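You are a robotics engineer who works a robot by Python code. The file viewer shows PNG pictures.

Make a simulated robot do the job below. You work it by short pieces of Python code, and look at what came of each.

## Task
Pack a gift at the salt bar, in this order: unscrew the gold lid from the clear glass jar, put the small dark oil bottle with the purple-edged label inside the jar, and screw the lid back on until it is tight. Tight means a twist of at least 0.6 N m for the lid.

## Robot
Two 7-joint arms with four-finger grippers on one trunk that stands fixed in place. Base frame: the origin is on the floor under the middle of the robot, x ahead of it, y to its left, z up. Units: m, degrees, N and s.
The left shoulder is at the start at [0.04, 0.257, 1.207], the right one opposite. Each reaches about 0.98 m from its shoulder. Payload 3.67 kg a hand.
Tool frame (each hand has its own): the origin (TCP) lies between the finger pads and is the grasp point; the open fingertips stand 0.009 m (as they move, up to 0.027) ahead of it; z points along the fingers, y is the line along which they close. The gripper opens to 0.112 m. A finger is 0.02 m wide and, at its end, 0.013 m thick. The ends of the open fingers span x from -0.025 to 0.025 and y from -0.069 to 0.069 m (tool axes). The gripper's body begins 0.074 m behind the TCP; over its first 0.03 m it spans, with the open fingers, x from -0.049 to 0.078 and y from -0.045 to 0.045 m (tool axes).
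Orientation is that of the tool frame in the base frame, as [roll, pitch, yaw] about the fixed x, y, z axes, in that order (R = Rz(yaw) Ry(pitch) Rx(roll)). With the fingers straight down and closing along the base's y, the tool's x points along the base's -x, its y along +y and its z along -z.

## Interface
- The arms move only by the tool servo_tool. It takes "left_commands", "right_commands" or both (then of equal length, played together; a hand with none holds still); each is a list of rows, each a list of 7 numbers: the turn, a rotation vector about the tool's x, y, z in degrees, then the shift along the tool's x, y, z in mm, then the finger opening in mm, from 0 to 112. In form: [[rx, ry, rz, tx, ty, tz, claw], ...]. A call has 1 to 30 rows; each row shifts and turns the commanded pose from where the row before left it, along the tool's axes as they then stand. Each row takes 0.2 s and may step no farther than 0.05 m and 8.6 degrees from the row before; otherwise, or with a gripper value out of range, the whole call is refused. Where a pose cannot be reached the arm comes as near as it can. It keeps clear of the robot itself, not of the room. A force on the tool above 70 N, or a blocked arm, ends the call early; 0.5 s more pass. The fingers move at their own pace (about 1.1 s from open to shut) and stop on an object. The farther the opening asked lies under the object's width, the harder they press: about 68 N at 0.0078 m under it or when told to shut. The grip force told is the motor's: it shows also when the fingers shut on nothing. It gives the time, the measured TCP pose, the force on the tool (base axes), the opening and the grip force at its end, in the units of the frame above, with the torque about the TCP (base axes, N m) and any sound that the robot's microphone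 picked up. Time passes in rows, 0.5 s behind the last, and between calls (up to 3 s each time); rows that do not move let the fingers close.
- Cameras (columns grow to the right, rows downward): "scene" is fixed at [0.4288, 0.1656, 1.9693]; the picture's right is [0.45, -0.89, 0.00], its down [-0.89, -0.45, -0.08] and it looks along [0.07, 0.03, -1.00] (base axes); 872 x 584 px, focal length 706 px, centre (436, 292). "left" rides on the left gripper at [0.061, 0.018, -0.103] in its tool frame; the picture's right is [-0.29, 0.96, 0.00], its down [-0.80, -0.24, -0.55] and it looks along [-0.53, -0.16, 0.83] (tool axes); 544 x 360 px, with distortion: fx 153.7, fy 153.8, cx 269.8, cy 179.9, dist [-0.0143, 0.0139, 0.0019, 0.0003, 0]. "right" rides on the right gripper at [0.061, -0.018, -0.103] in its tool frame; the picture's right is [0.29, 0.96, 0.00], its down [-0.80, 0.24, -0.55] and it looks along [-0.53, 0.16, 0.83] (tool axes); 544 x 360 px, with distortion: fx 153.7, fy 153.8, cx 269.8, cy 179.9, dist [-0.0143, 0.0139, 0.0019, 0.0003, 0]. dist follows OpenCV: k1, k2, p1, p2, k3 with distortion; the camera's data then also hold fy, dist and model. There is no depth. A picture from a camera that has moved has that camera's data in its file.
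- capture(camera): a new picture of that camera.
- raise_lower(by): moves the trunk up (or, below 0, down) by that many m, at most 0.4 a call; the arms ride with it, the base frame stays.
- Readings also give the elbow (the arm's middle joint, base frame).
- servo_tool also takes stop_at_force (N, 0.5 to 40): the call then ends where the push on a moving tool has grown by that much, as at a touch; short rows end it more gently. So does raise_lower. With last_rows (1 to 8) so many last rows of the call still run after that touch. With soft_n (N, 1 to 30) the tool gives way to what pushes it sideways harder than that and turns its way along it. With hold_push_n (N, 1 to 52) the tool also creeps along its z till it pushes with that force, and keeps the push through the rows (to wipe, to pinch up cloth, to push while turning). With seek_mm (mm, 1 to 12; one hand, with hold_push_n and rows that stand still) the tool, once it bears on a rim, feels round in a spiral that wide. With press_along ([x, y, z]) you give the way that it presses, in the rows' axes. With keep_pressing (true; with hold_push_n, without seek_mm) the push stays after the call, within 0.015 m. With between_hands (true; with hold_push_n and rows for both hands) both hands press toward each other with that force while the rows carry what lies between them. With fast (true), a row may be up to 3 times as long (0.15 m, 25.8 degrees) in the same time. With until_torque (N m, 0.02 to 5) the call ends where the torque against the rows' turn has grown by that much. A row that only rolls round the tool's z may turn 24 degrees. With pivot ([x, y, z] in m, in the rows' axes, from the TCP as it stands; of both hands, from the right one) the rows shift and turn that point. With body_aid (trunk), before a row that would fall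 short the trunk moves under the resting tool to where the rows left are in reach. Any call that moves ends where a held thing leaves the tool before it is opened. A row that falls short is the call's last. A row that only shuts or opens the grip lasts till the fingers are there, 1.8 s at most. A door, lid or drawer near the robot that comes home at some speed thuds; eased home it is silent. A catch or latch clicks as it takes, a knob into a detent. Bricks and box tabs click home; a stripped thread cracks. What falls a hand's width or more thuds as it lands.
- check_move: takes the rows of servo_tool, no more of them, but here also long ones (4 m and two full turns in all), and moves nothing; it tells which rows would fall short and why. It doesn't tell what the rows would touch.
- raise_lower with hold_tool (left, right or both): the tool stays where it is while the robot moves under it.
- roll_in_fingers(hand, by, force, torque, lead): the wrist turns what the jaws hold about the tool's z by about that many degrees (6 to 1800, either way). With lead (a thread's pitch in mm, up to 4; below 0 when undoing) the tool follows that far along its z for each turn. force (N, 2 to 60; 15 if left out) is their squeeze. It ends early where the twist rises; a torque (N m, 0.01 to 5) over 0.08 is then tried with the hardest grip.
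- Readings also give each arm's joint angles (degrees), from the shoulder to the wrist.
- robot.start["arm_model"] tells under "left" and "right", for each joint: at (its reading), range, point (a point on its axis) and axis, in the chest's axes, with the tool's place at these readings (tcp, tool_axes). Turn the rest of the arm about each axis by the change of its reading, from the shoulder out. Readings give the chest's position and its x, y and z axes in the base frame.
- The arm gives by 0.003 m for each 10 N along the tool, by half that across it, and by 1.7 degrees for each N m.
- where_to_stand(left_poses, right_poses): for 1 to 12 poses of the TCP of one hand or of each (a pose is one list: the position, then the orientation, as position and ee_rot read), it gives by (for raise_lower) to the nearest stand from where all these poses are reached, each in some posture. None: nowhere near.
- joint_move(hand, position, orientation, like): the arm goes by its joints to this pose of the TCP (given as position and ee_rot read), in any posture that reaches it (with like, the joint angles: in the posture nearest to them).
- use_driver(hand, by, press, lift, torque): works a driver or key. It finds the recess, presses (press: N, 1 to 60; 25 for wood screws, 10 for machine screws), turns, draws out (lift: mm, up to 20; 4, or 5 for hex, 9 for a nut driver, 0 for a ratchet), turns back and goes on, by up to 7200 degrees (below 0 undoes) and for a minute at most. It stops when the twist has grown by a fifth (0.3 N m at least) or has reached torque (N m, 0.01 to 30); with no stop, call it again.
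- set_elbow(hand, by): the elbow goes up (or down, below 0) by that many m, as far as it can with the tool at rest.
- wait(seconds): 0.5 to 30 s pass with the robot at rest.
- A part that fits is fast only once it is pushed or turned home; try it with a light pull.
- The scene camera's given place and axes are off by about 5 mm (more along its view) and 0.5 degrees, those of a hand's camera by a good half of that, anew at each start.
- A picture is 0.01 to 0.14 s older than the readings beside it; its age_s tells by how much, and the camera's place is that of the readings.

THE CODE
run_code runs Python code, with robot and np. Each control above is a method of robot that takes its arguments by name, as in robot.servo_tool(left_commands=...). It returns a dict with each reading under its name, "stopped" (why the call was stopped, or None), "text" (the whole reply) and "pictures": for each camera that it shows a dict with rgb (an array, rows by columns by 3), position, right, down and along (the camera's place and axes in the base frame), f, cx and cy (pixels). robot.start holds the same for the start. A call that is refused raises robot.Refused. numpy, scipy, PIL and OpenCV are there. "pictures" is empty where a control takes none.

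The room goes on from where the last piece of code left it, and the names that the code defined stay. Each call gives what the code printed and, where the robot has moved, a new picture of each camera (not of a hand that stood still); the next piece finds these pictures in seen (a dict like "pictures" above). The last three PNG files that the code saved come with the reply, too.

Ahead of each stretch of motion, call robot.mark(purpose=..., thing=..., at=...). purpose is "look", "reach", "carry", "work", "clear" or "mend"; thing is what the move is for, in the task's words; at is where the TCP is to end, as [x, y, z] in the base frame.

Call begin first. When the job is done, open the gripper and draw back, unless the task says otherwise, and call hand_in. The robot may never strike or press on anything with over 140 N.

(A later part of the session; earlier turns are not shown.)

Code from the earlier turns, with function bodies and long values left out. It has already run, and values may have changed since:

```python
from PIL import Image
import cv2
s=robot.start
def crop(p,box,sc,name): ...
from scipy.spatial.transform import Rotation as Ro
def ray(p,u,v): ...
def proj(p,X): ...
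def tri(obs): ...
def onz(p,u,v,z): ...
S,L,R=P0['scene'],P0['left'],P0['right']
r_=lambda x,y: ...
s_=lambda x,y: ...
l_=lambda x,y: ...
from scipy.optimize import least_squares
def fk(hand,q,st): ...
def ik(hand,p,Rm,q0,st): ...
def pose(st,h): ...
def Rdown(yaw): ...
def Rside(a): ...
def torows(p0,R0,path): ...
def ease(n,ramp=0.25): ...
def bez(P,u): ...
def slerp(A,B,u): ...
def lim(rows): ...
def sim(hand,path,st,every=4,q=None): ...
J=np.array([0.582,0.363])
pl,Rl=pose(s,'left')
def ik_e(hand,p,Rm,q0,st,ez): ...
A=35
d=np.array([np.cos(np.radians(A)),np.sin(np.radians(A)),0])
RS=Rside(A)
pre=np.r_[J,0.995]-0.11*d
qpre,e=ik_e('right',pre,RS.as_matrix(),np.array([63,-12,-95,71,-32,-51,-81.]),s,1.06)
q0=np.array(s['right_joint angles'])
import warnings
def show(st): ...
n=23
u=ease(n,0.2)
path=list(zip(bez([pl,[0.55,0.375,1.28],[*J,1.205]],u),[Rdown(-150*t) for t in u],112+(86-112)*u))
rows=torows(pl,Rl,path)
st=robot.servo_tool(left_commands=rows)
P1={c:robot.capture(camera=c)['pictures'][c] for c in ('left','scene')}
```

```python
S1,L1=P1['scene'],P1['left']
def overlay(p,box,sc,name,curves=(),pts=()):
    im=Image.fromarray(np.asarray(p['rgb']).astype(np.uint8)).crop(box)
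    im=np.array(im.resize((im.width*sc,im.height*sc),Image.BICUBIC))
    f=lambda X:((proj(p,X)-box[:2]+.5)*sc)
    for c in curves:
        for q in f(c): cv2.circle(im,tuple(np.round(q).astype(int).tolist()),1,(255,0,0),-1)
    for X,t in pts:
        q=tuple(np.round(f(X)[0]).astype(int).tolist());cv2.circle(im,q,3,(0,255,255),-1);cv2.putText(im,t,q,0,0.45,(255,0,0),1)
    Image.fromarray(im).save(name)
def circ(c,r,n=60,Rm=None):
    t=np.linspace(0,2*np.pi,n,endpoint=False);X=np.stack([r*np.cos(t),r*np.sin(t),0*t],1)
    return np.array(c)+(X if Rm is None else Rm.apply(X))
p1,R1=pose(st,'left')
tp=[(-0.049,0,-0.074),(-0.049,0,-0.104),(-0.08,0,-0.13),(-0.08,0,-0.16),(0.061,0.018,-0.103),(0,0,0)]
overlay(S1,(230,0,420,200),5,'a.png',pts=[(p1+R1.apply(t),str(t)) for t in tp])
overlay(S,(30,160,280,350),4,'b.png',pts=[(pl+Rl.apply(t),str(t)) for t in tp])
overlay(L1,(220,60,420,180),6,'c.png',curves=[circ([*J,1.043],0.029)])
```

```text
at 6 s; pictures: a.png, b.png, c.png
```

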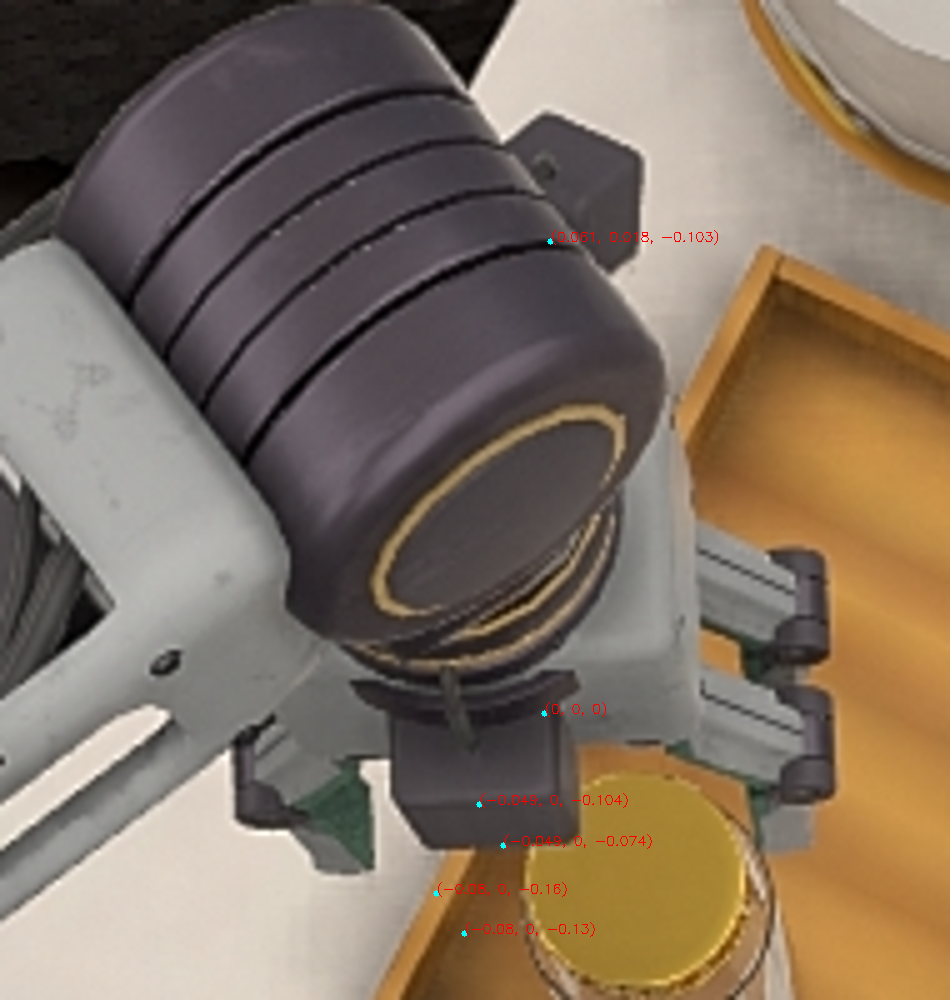

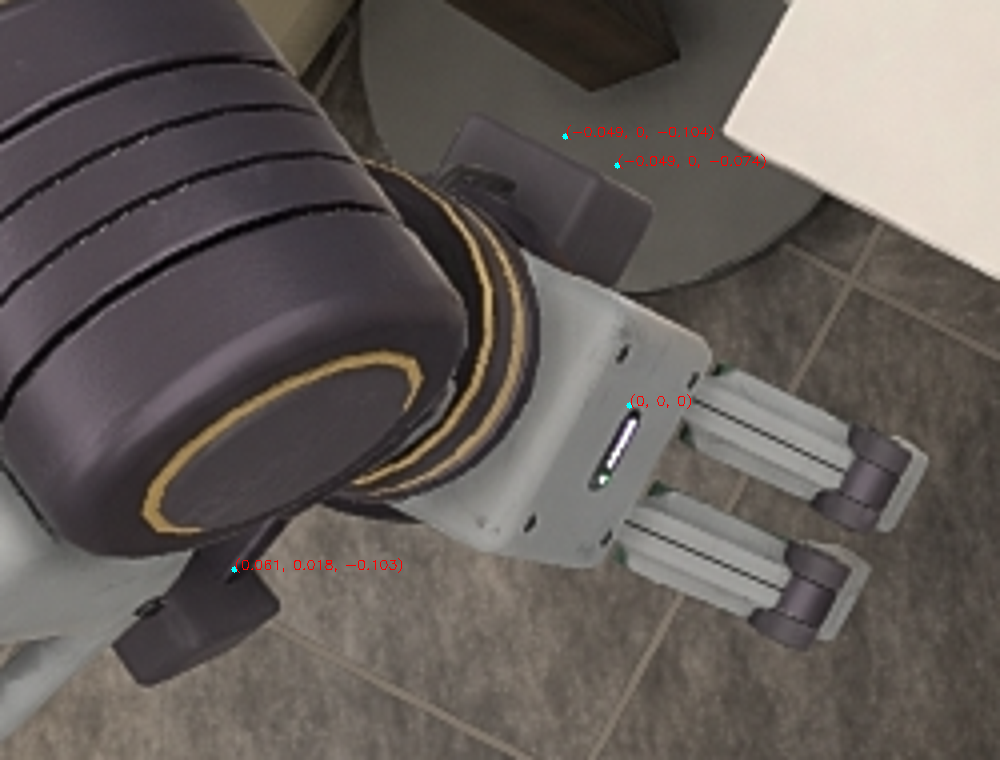

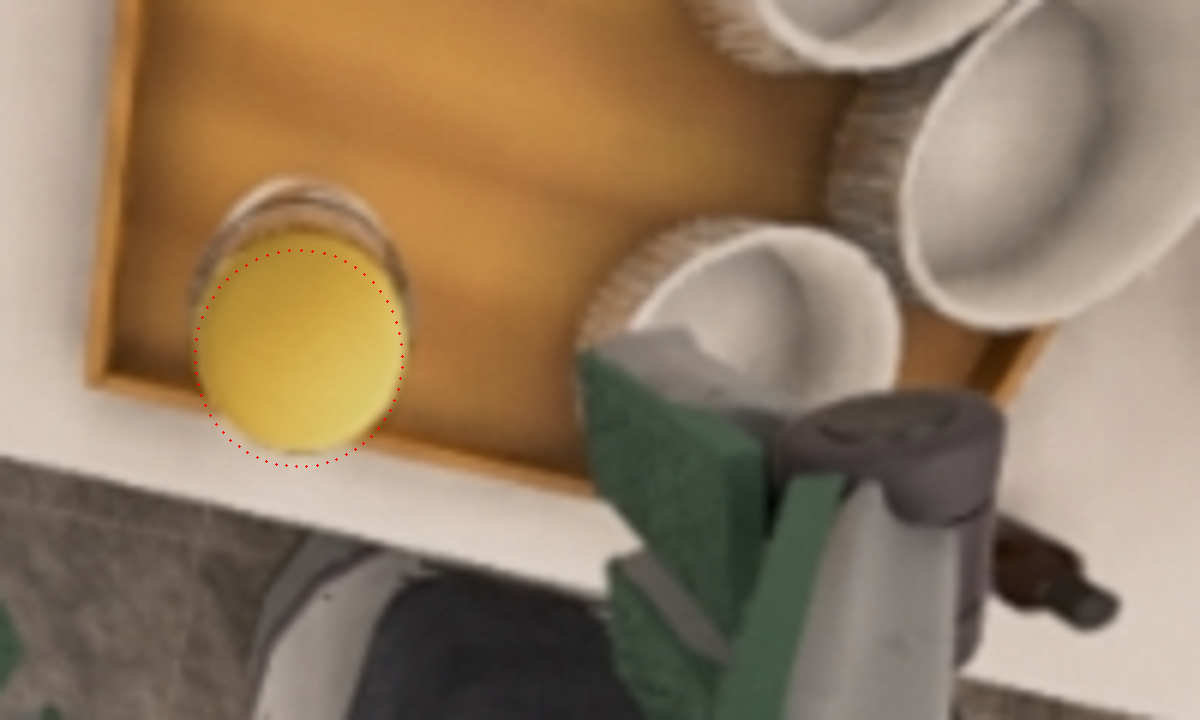

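```python
l1=lambda x,y:(L1,220+x/6-.5,60+y/6-.5)
oS=(S,300+342/6-.5,120+335/6-.5);oL=(L,200+430/6-.5,120+416/6-.5)
print('lid',tri([oL,l1(302,345)]),tri([oS,l1(302,345)]),tri([oS,oL,l1(302,345)]))
print('tray',tri([(L,200+535/6-.5,120+170/6-.5),l1(87,385)]))
print('bottle',tri([(S,510+405/8-.5,270+362/8-.5),r_(129,229),l1(1095,608)]))
print('table corner',tri([l_(905,143),(L1,180.5,127)]))
J=tri([oS,oL,l1(302,345)])[0][:2]
pre=np.r_[J,0.995]-0.11*d
robot.mark(purpose='reach',thing='clear glass jar',at=list(pre))
st=robot.joint_move(hand='right',position=[float(v) for v in pre],orientation=[180,-90,A],like=[float(v) for v in qpre]);show(st)
print(Ro.from_euler('xyz',[180,-90,A],degrees=True).as_matrix().round(3),pose(st,'right')[1].as_matrix().round(3))
```

```text
lid (array([0.5862, 0.3625, 1.0381]), [0.0005, 0.0005]) (array([0.5844, 0.3637, 1.0324]), [0.0013, 0.0013]) (array([0.5848, 0.3629, 1.0387]), [0.0022, 0.001, 0.0016])
tray (array([0.5276, 0.4393, 0.9224]), [0.0003, 0.0003])
bottle (array([0.5481, 0.0274, 0.9782]), [0.003, 0.0009, 0.0033])
table corner (array([0.48  , 0.582 , 0.8982]), [0.0013, 0.0013])
stopped: None
time_s: 13.5
left_position: [0.5787, 0.3632, 1.2065]
left_ee_rot: [179.9, 0.4, 30.2]
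left_contact_force: [-0.1, -0.5, -0.4]
left_torque: [0.03, 0.0, -0.01]
left_width: 0.086
left_grasp_force: 0.1
left_joint angles: [-36.7, 130.3, 46.9, 87.5, 121.2, -93.6, -123.8]
left_elbow: [0.2029, 0.5088, 1.3936]
right_position: [0.495, 0.2987, 0.9947]
right_ee_rot: [141.6, -89.7, 73.3]
right_contact_force: [0.1, 0.6, -0.3]
right_torque: [-0.02, -0.01, 0.03]
right_width: 0.1118
right_grasp_force: 0.1
right_joint angles: [65.1, -0.2, -100.2, 97.3, -28.9, -66.4, -83.6]
right_elbow: [0.3554, -0.2254, 1.0569]
trunk travel left (down, up): [-0.328, 0.186]
chest position: [0.0065, 0.0031, 1.2064]
chest axes: [[1.0, 0.0, -0.0044], [0.0, 1.0, -0.0022], [0.0044, 0.0022, 1.0]]
[[ 0.     0.574  0.819]
 [ 0.    -0.819  0.574]
 [ 1.     0.    -0.   ]] [[ 0.002  0.572  0.82 ]
 [ 0.005 -0.82   0.572]
 [ 1.     0.003 -0.004]]
at 13 s; pictures: scene, right
```

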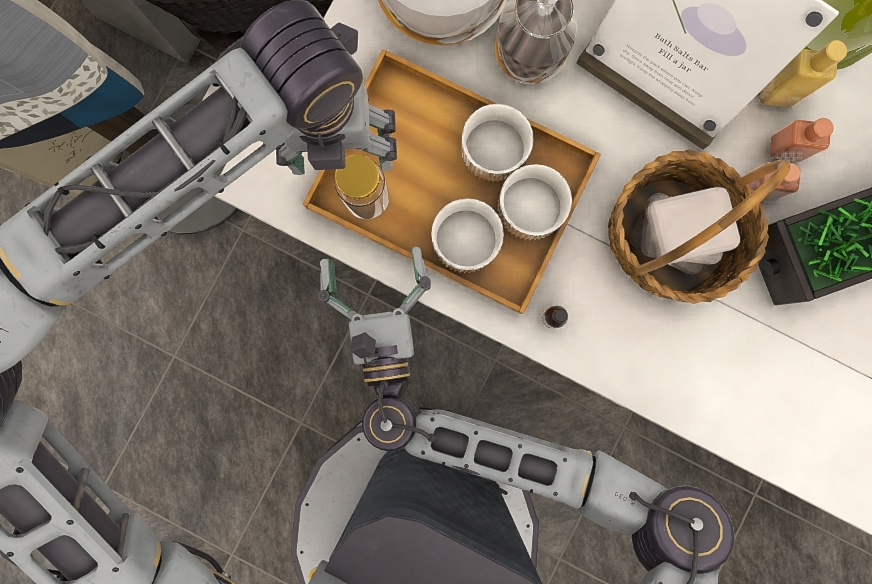

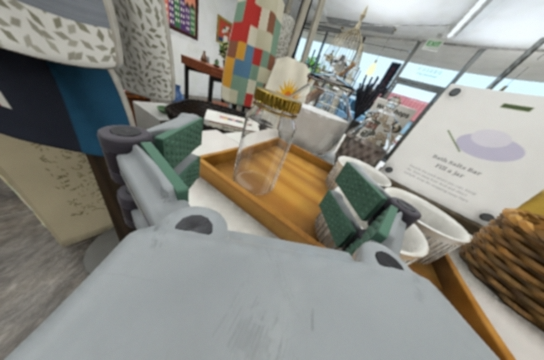

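```python
def avgcap(c,n=4):
    ps=[robot.capture(camera=c)['pictures'][c] for _ in range(n)]
    p=dict(ps[0]);p['rgb']=np.mean([q['rgb'] for q in ps],0).round().astype(np.uint8);return p
R2=avgcap('right');S2=seen['scene'];st2=st
def rect(p,c,ex,ey,xr,yr,name,sc=6000,grid=0.01):
    xs=np.arange(xr[0],xr[1],1/sc);ys=np.arange(yr[1],yr[0],-1/sc)
    X,Y=np.meshgrid(xs,ys);W=np.array(c)+X[...,None]*np.array(ex)+Y[...,None]*np.array(ey)
    uv=proj(p,W.reshape(-1,3)).reshape(*X.shape,2).astype(np.float32)
    im=cv2.remap(np.asarray(p['rgb']).astype(np.uint8),uv[...,0],uv[...,1],cv2.INTER_CUBIC)
    for x in np.arange(np.ceil(xr[0]/grid)*grid,xr[1],grid):
        i=int((x-xr[0])*sc);cv2.putText(im,'%d'%round(x*1000),(i-8,12),0,0.4,(255,0,0),1)
        for y in np.arange(np.ceil(yr[0]/grid)*grid,yr[1],grid):
            j=int((yr[1]-y)*sc);cv2.circle(im,(i,j),1,(255,0,0),-1);cv2.putText(im,'%d'%round(y*1000),(0,j+4),0,0.4,(255,0,0),1)
    Image.fromarray(im).save(name)
def side(p,xy,xr,zr,name,sc=6000):
    v=np.r_[np.array(xy)-p['position'][:2],0];v/=np.linalg.norm(v);ex=np.cross(v,[0,0,1])
    rect(p,[*xy,0],ex,[0,0,1],xr,zr,name,sc);print('cam',p['position'],'dist',np.linalg.norm(np.array(xy)-p['position'][:2]),'ex',ex)
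side(R2,J,(-0.07,0.07),(0.85,1.06),'a.png',5000)
overlay(R2,(210,70,330,210),7,'b.png',curves=[circ([*J,1.0387],0.029),circ([*J,0.908],0.034)])
p2,Q2=pose(st,'right')
overlay(S2,(290,130,470,400),4,'c.png',pts=[(p2+Q2.apply(t),'') for t in [(0.025,0.056,0.009),(0.025,-0.056,0.009),(0.061,-0.018,-0.103),(0.025,0,-0.074)]])
```

```text
cam [0.3999 0.2549 1.0563] dist 0.2141308244975487 ex [ 0.50436456 -0.86349081  0.        ]
at 13 s; pictures: a.png, b.png, c.png
```

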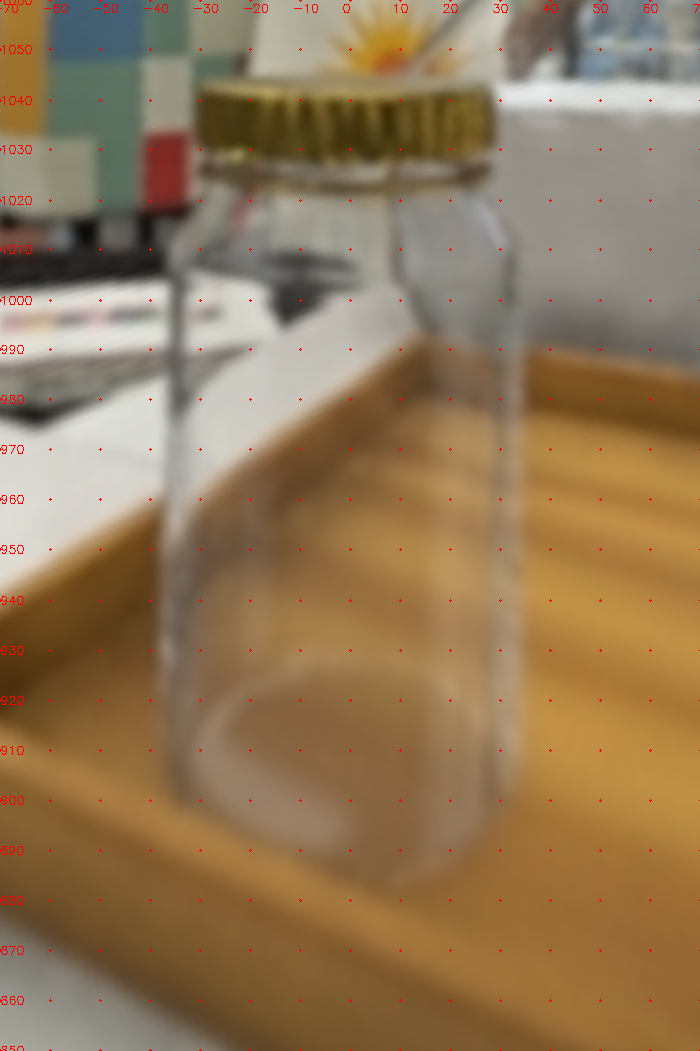

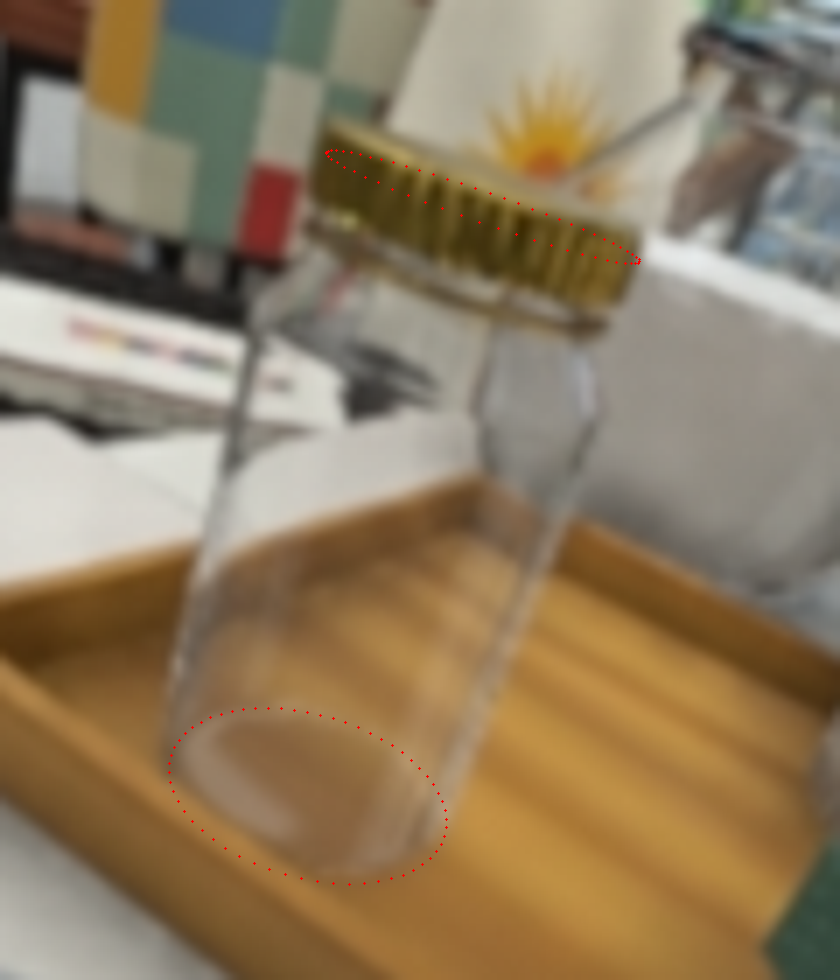

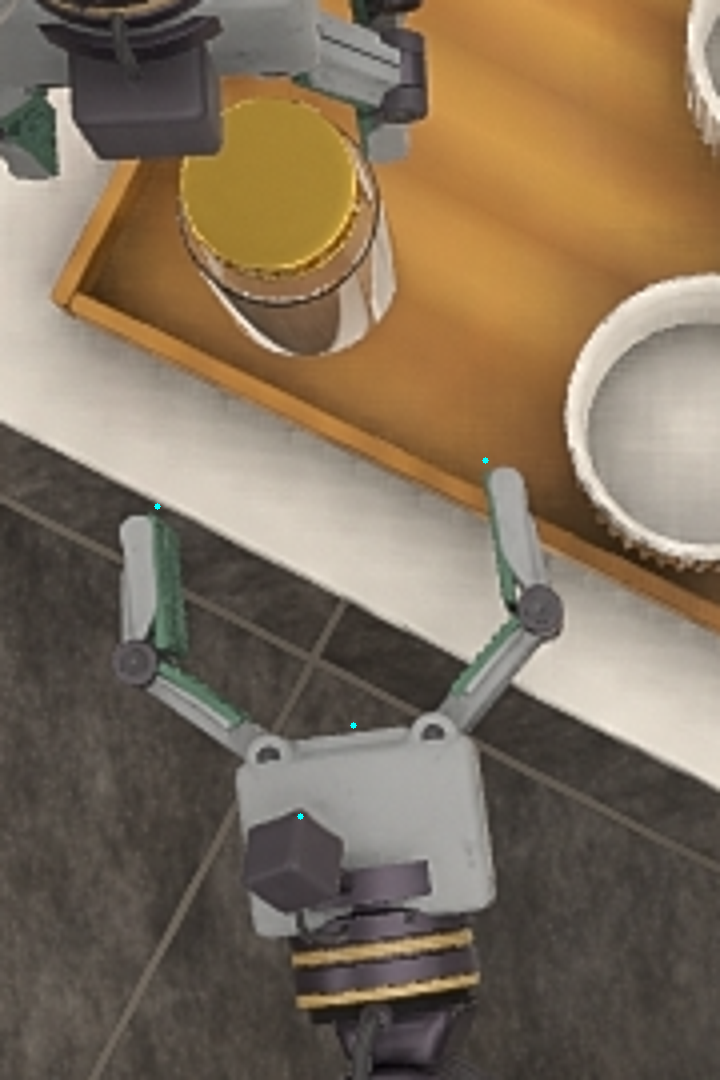

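```python
tips=[(sx*x,sy*0.056,0.009) for sx in (1,-1) for sy in (1,-1) for x in (0.025,0.005)]
overlay(R2,(90,90,440,270),4,'a.png',pts=[(p2+Q2.apply(t),'') for t in tips])
overlay(L,(110,90,460,270),4,'b.png',pts=[(pl+Rl.apply(t),'') for t in tips])
for t in tips: print(t,proj(R2,p2+Q2.apply(t)).round(1),proj(L,pl+Rl.apply(t)).round(1))
```

```text
(0.025, 0.056, 0.009) [[344.3 161. ]] [[338.6 119.4]]
(0.005, 0.056, 0.009) [[332.  180.5]] [[339.9 145.3]]
(0.025, -0.056, 0.009) [[202.8 119.7]] [[198.6 160.5]]
(0.005, -0.056, 0.009) [[201.3 145.9]] [[210.5 179.8]]
(-0.025, 0.056, 0.009) [[316.8 204.8]] [[341.6 176.6]]
(-0.005, 0.056, 0.009) [[326.6 189.2]] [[340.5 156.6]]
(-0.025, -0.056, 0.009) [[199.5 177.5]] [[225.3 203.9]]
(-0.005, -0.056, 0.009) [[200.7 157.4]] [[215.8 188.4]]
at 13 s; pictures: a.png, b.png
```

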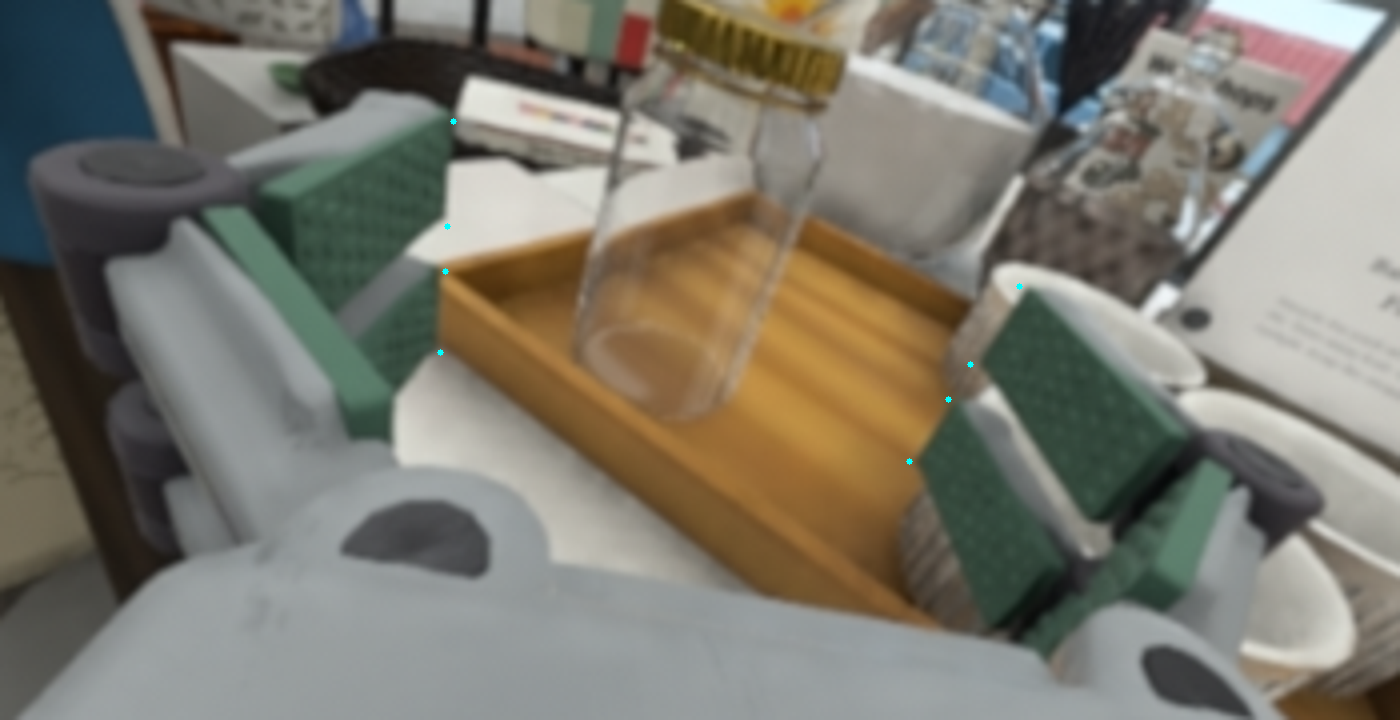

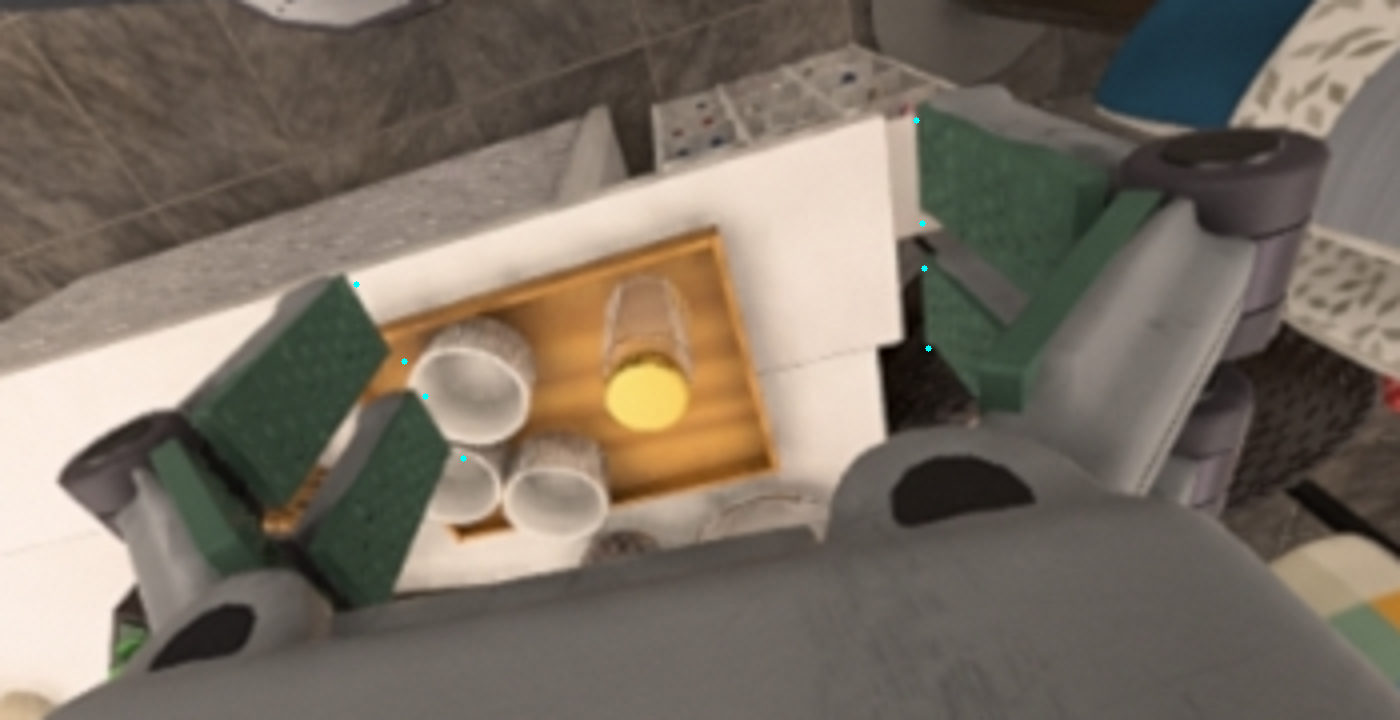

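```python
J=np.array([0.5853,0.3635])
def mk(st,h,ctrl,Rend,w,n,ramp=0.3,ru=None):
    p,Q=pose(st,h);u=ease(n,ramp)
    ws=[w]*n if np.isscalar(w) else w
    path=list(zip(bez([p,*ctrl],u),slerp(Q,Rend,u if ru is None else ru(u)),ws))
    return torows(p,Q,path),path
def brief(st):
    print('stopped:',st.get('stopped'),'t',st['time_s'])
    for h in ('left','right'):
        p,Q=pose(st,h);M=Q.as_matrix()
        print(h,p,st[h+'_ee_rot'],'x',M[:,0].round(3),'z',M[:,2].round(3),'F',st[h+'_contact_force'],'T',st[h+'_torque'],'w',st[h+'_width'],'g',st[h+'_grasp_force'],'q',st[h+'_joint angles'])
    for k,v in st.items():
        if k not in s and k!='stopped': print('  ',k,v)
G=np.r_[J,0.978]-0.002*d
rr,_=mk(st,'right',[G-0.04*d,G],RS,92,9)
rl,_=mk(st,'left',[[*J,1.14],[*J,1.085]],Rdown(-188),86,9)
print(lim(rr),lim(rl))
robot.mark(purpose='reach',thing='clear glass jar',at=list(G))
st=robot.servo_tool(left_commands=rl,right_commands=rr);brief(st)
R3=avgcap('right');L3=avgcap('left');st3=st
side(R3,J,(-0.07,0.07),(0.93,1.10),'a.png',5000)
rect(L3,[*J,1.042],[0,-1,0],[1,0,0],(-0.08,0.08),(-0.08,0.08),'b.png',5000)
```

```text
(9, np.float64(0.0), np.float64(15.6)) (9, np.float64(5.4), np.float64(17.2))
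stopped: None t 15.6
left [0.5862 0.3628 1.0851] [-179.8, -0.1, -8.1] x [ 0.99  -0.141  0.002] z [ 0.002  0.003 -1.   ] F [0.0, 0.3, -0.4] T [0.02, 0.03, -0.03] w 0.086 g 0.0 q [-46.2, 125.8, 46.5, 94.5, 113.1, -82.9, -158.7]
right [0.5836 0.364  0.9796] [-44.5, -89.8, -100.5] x [-0.001 -0.003  1.   ] z [0.819 0.574 0.002] F [0.2, -0.3, 0.2] T [0.01, 0.0, 0.02] w 0.092 g 0.1 q [65.2, -11.4, -97.9, 71.7, -30.8, -52.3, -77.1]
   left joints allow a turn about the tool's z of [10.0, -340.0]
   right joints allow a turn about the tool's z of [100.0, -120.0]
cam [0.4893 0.3188 1.0399] dist 0.10589660051200891 ex [ 0.42210987 -0.90654468  0.        ]
at 16 s; pictures: scene, right, left, a.png, b.png
```

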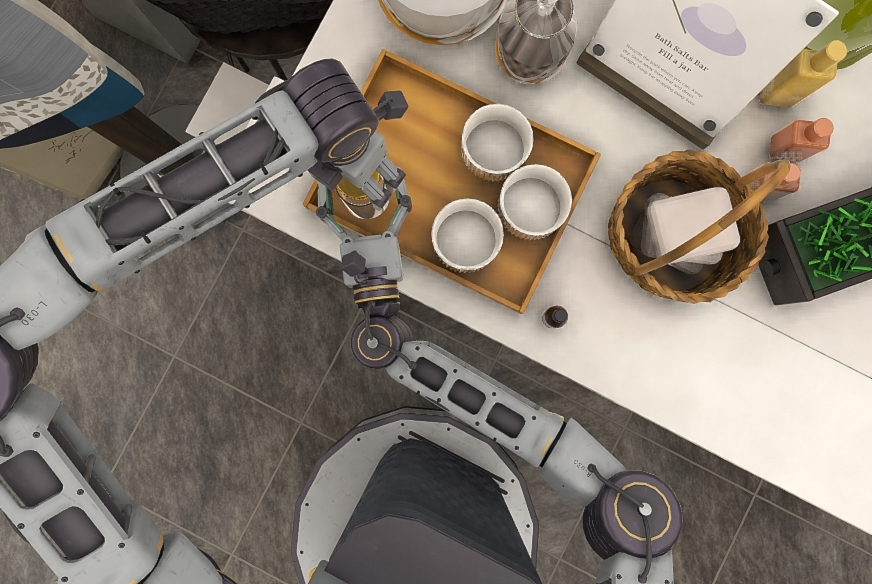

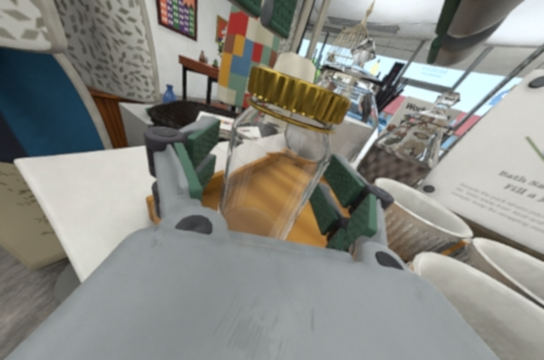

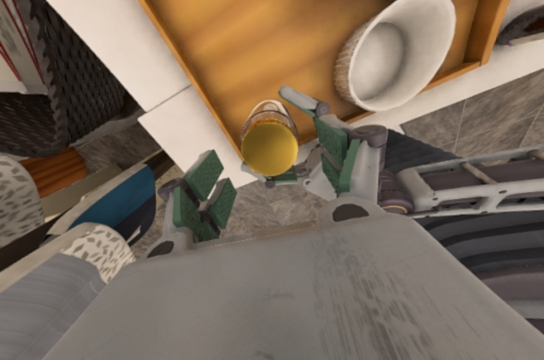

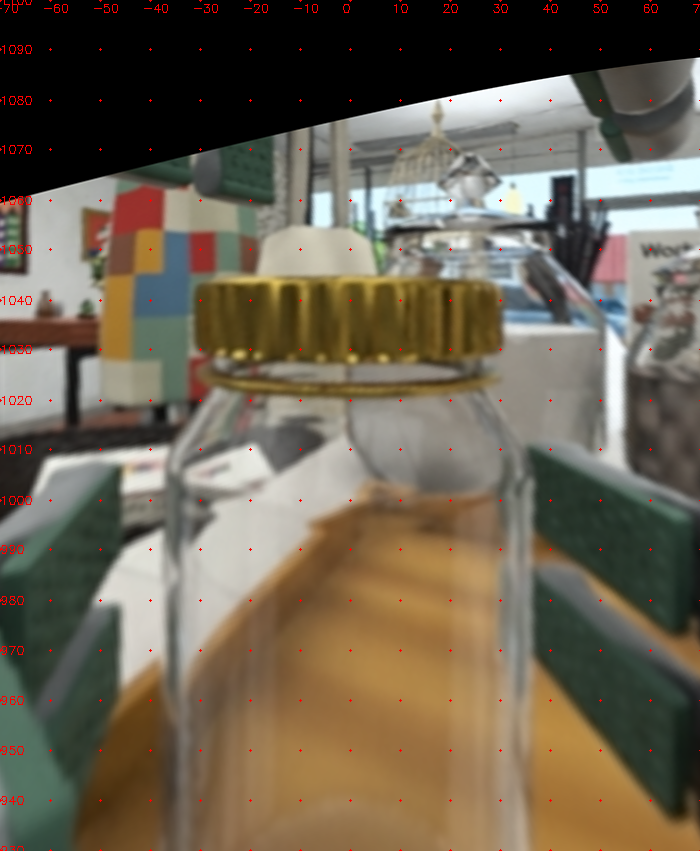

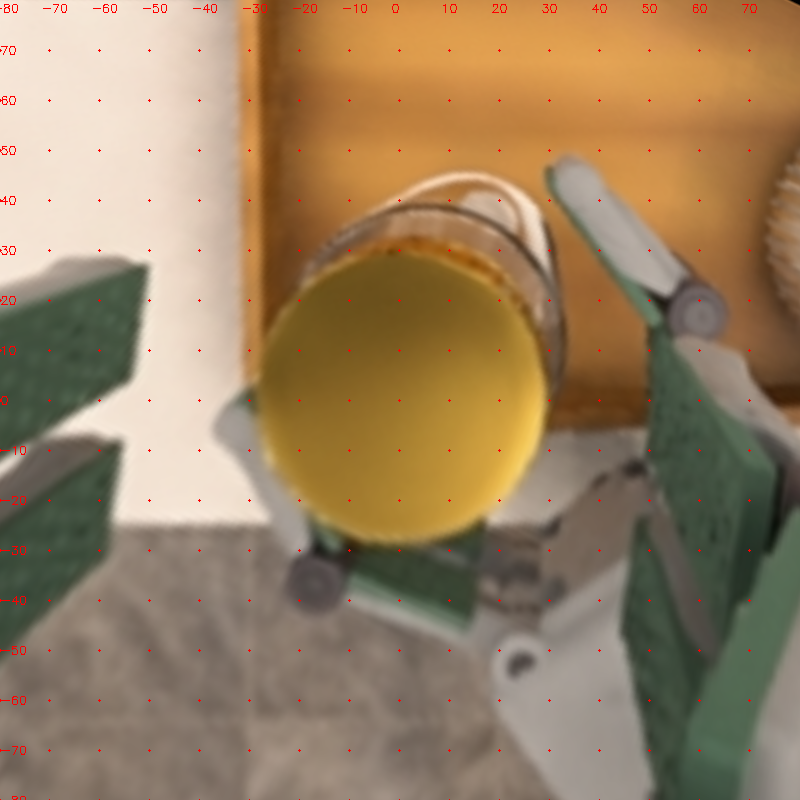

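```python
rl,_=mk(st,'left',[[*J,1.056]],Rdown(-188),[80,74,70,70,70],5)
rr=[[0,0,0,0,0,0,w] for w in (80,72,66,58,58)]
robot.mark(purpose='reach',thing='gold lid',at=[*J,1.056])
st=robot.servo_tool(left_commands=rl,right_commands=rr);brief(st)
R4=avgcap('right');L4=avgcap('left');st4=st
side(R4,J,(-0.07,0.07),(0.97,1.08),'a.png',7000)
rect(L4,[*J,1.043],[0,-1,0],[1,0,0],(-0.07,0.07),(-0.06,0.06),'b.png',6000)
```

```text
stopped: None t 17.1
left [0.5851 0.3646 1.057 ] [179.9, 0.0, -8.0] x [ 0.99  -0.139  0.   ] z [-0.    -0.002 -1.   ] F [-0.7, -0.3, 0.0] T [-0.02, 0.01, -0.02] w 0.0706 g 0.1 q [-48.2, 125.4, 45.4, 95.3, 111.9, -80.0, -158.5]
right [0.5833 0.3645 0.9799] [-111.1, -89.8, -33.8] x [ 0.003 -0.002  1.   ] z [ 0.818  0.575 -0.001] F [-1.3, -1.3, -1.1] T [-0.03, -0.01, 0.03] w 0.0686 g 64.6 q [65.3, -11.4, -97.8, 71.6, -30.4, -52.2, -77.4]
   left joints allow a turn about the tool's z of [10.0, -340.0]
   right joints allow a turn about the tool's z of [100.0, -120.0]
cam [0.4908 0.319  1.0401] dist 0.10445333886477734 ex [ 0.42602755 -0.90471019  0.        ]
at 17 s; pictures: scene, right, left, a.png, b.png
```

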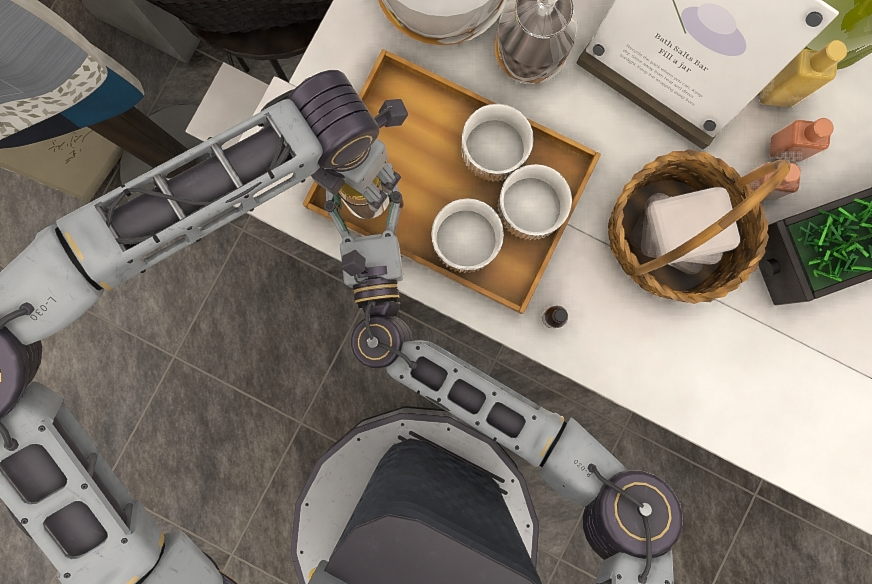

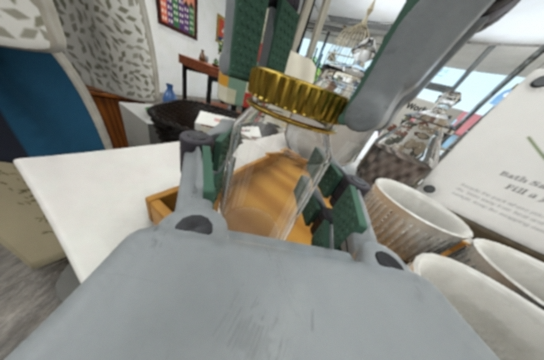

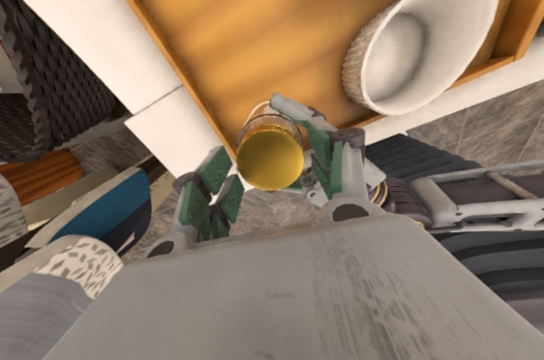

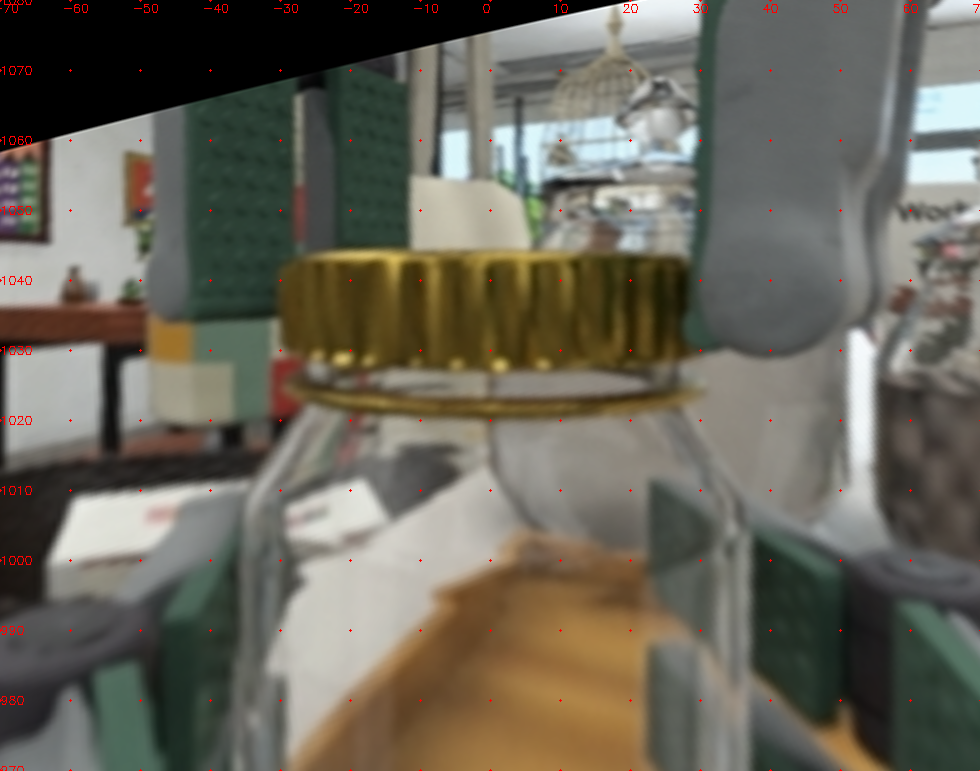

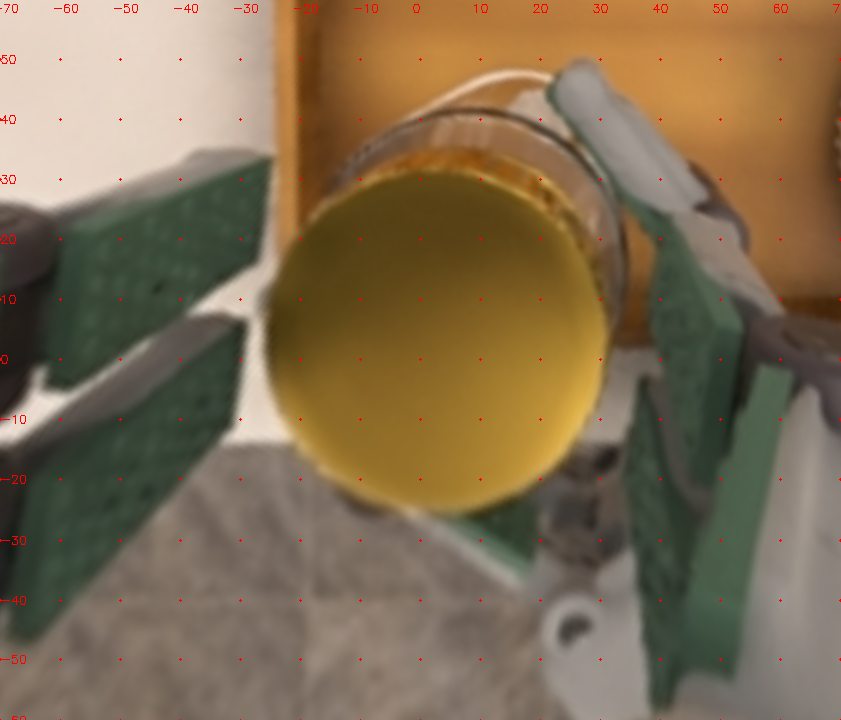

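```python
robot.mark(purpose='work',thing='gold lid',at=[*J,1.059])
st=robot.servo_tool(left_commands=[[0,0,0,0,0,0,47]]);brief(st);st5=st
L5=st['pictures'].get('left');R5=avgcap('right',2)
if np.linalg.norm(st['left_contact_force'])<12 and 0.05<st['left_width']<0.062:
    steps=[4,8,14,20]+[22]*11+[20,14,8]
    print(sum(steps))
    st=robot.servo_tool(left_commands=[[0,0,-a,0,0,-3.0*a/360,47] for a in steps]);brief(st);st6=st
R6=avgcap('right')
side(R6,J,(-0.07,0.07),(0.97,1.08),'a.png',7000)
```

```text
stopped: None t 17.8
left [0.5847 0.365  1.0573] [-180.0, 0.1, -8.1] x [ 0.99  -0.141 -0.002] z [-0.002  0.    -1.   ] F [-0.5, 1.5, 0.8] T [0.08, -0.04, -0.03] w 0.0583 g 65.1 q [-48.1, 125.4, 45.4, 95.4, 111.8, -80.1, -158.5]
right [0.5833 0.3642 0.9799] [-84.1, -89.9, -60.8] x [ 0.001 -0.002  1.   ] z [0.818 0.575 0.   ] F [0.3, -0.8, 0.4] T [0.05, 0.0, 0.07] w 0.0686 g 64.3 q [65.2, -11.3, -97.8, 71.6, -30.6, -52.1, -77.2]
   left_mean force [0.04, 0.48, 0.46]
   right_mean force [-0.25, -0.88, -0.08]
   left joints allow a turn about the tool's z of [10.0, -340.0]
330
stopped: None t 22.2
left [0.5856 0.3634 1.0597] [180.0, 0.0, -37.9] x [ 0.789 -0.614  0.   ] z [-0. -0. -1.] F [0.2, 3.1, 1.3] T [0.11, -0.04, 0.01] w 0.0581 g 63.7 q [-32.9, 142.4, 18.4, 95.2, 133.4, -65.6, 161.8]
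right [0.5832 0.364  0.9799] [-86.5, -89.8, -58.5] x [ 0.002 -0.003  1.   ] z [0.819 0.574 0.   ] F [0.6, -2.7, 0.8] T [0.08, -0.01, -0.01] w 0.0686 g 64.5 q [65.2, -11.4, -97.7, 71.7, -30.5, -52.2, -77.2]
   left joints allow a turn about the tool's z of [340.0, -10.0]
cam [0.4898 0.3183 1.0408] dist 0.10565647164277256 ex [ 0.42780153 -0.9038727   0.        ]
at 22 s; pictures: scene, right, left, a.png
```

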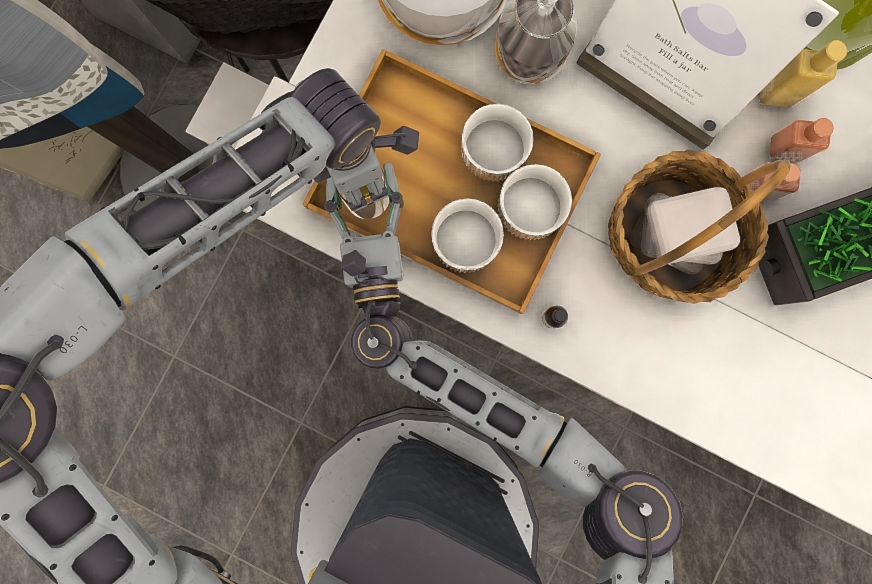

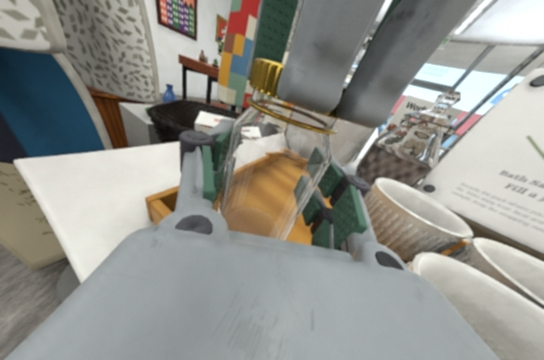

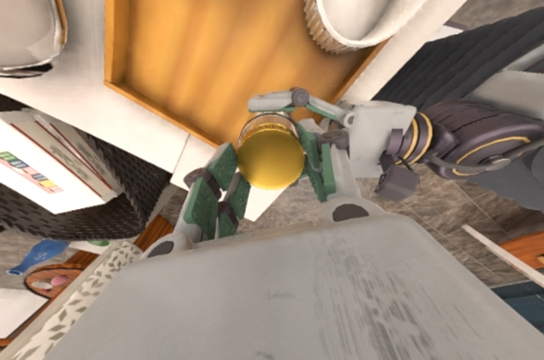

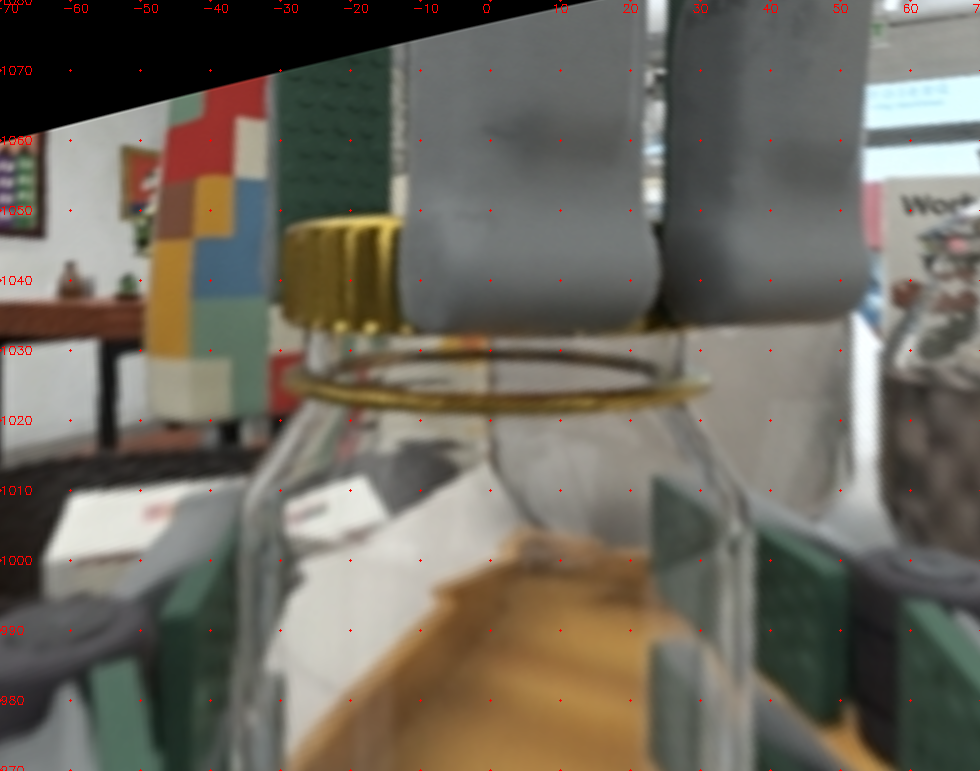

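```python
robot.mark(purpose='work',thing='gold lid',at=[*J,1.08])
st=robot.servo_tool(left_commands=[[0,0,0,0,0,-z,47] for z in (2,2,3,4,5,5)],stop_at_force=6);brief(st);st7=st
R7=avgcap('right')
side(R7,J,(-0.07,0.07),(0.97,1.08),'a.png',7000)
```

```text
stopped: None t 23.8
left [0.5842 0.3629 1.0803] [179.9, 0.0, -38.2] x [ 0.786 -0.618  0.   ] z [-0.001 -0.001 -1.   ] F [0.1, 0.2, 0.6] T [-0.04, -0.04, 0.0] w 0.0581 g 63.5 q [-34.1, 137.1, 25.3, 94.5, 127.8, -71.6, 164.6]
right [0.5832 0.3646 0.9799] [-89.1, -89.9, -55.8] x [ 0.001 -0.001  1.   ] z [0.818 0.575 0.   ] F [-0.1, 0.2, -1.0] T [0.0, 0.01, -0.02] w 0.0686 g 63.6 q [65.2, -11.5, -97.8, 71.5, -30.5, -52.2, -77.3]
   left joints allow a turn about the tool's z of [340.0, -10.0]
cam [0.4898 0.3189 1.0401] dist 0.10540118595158217 ex [ 0.42314514 -0.90606191  0.        ]
at 24 s; pictures: scene, left, a.png
```

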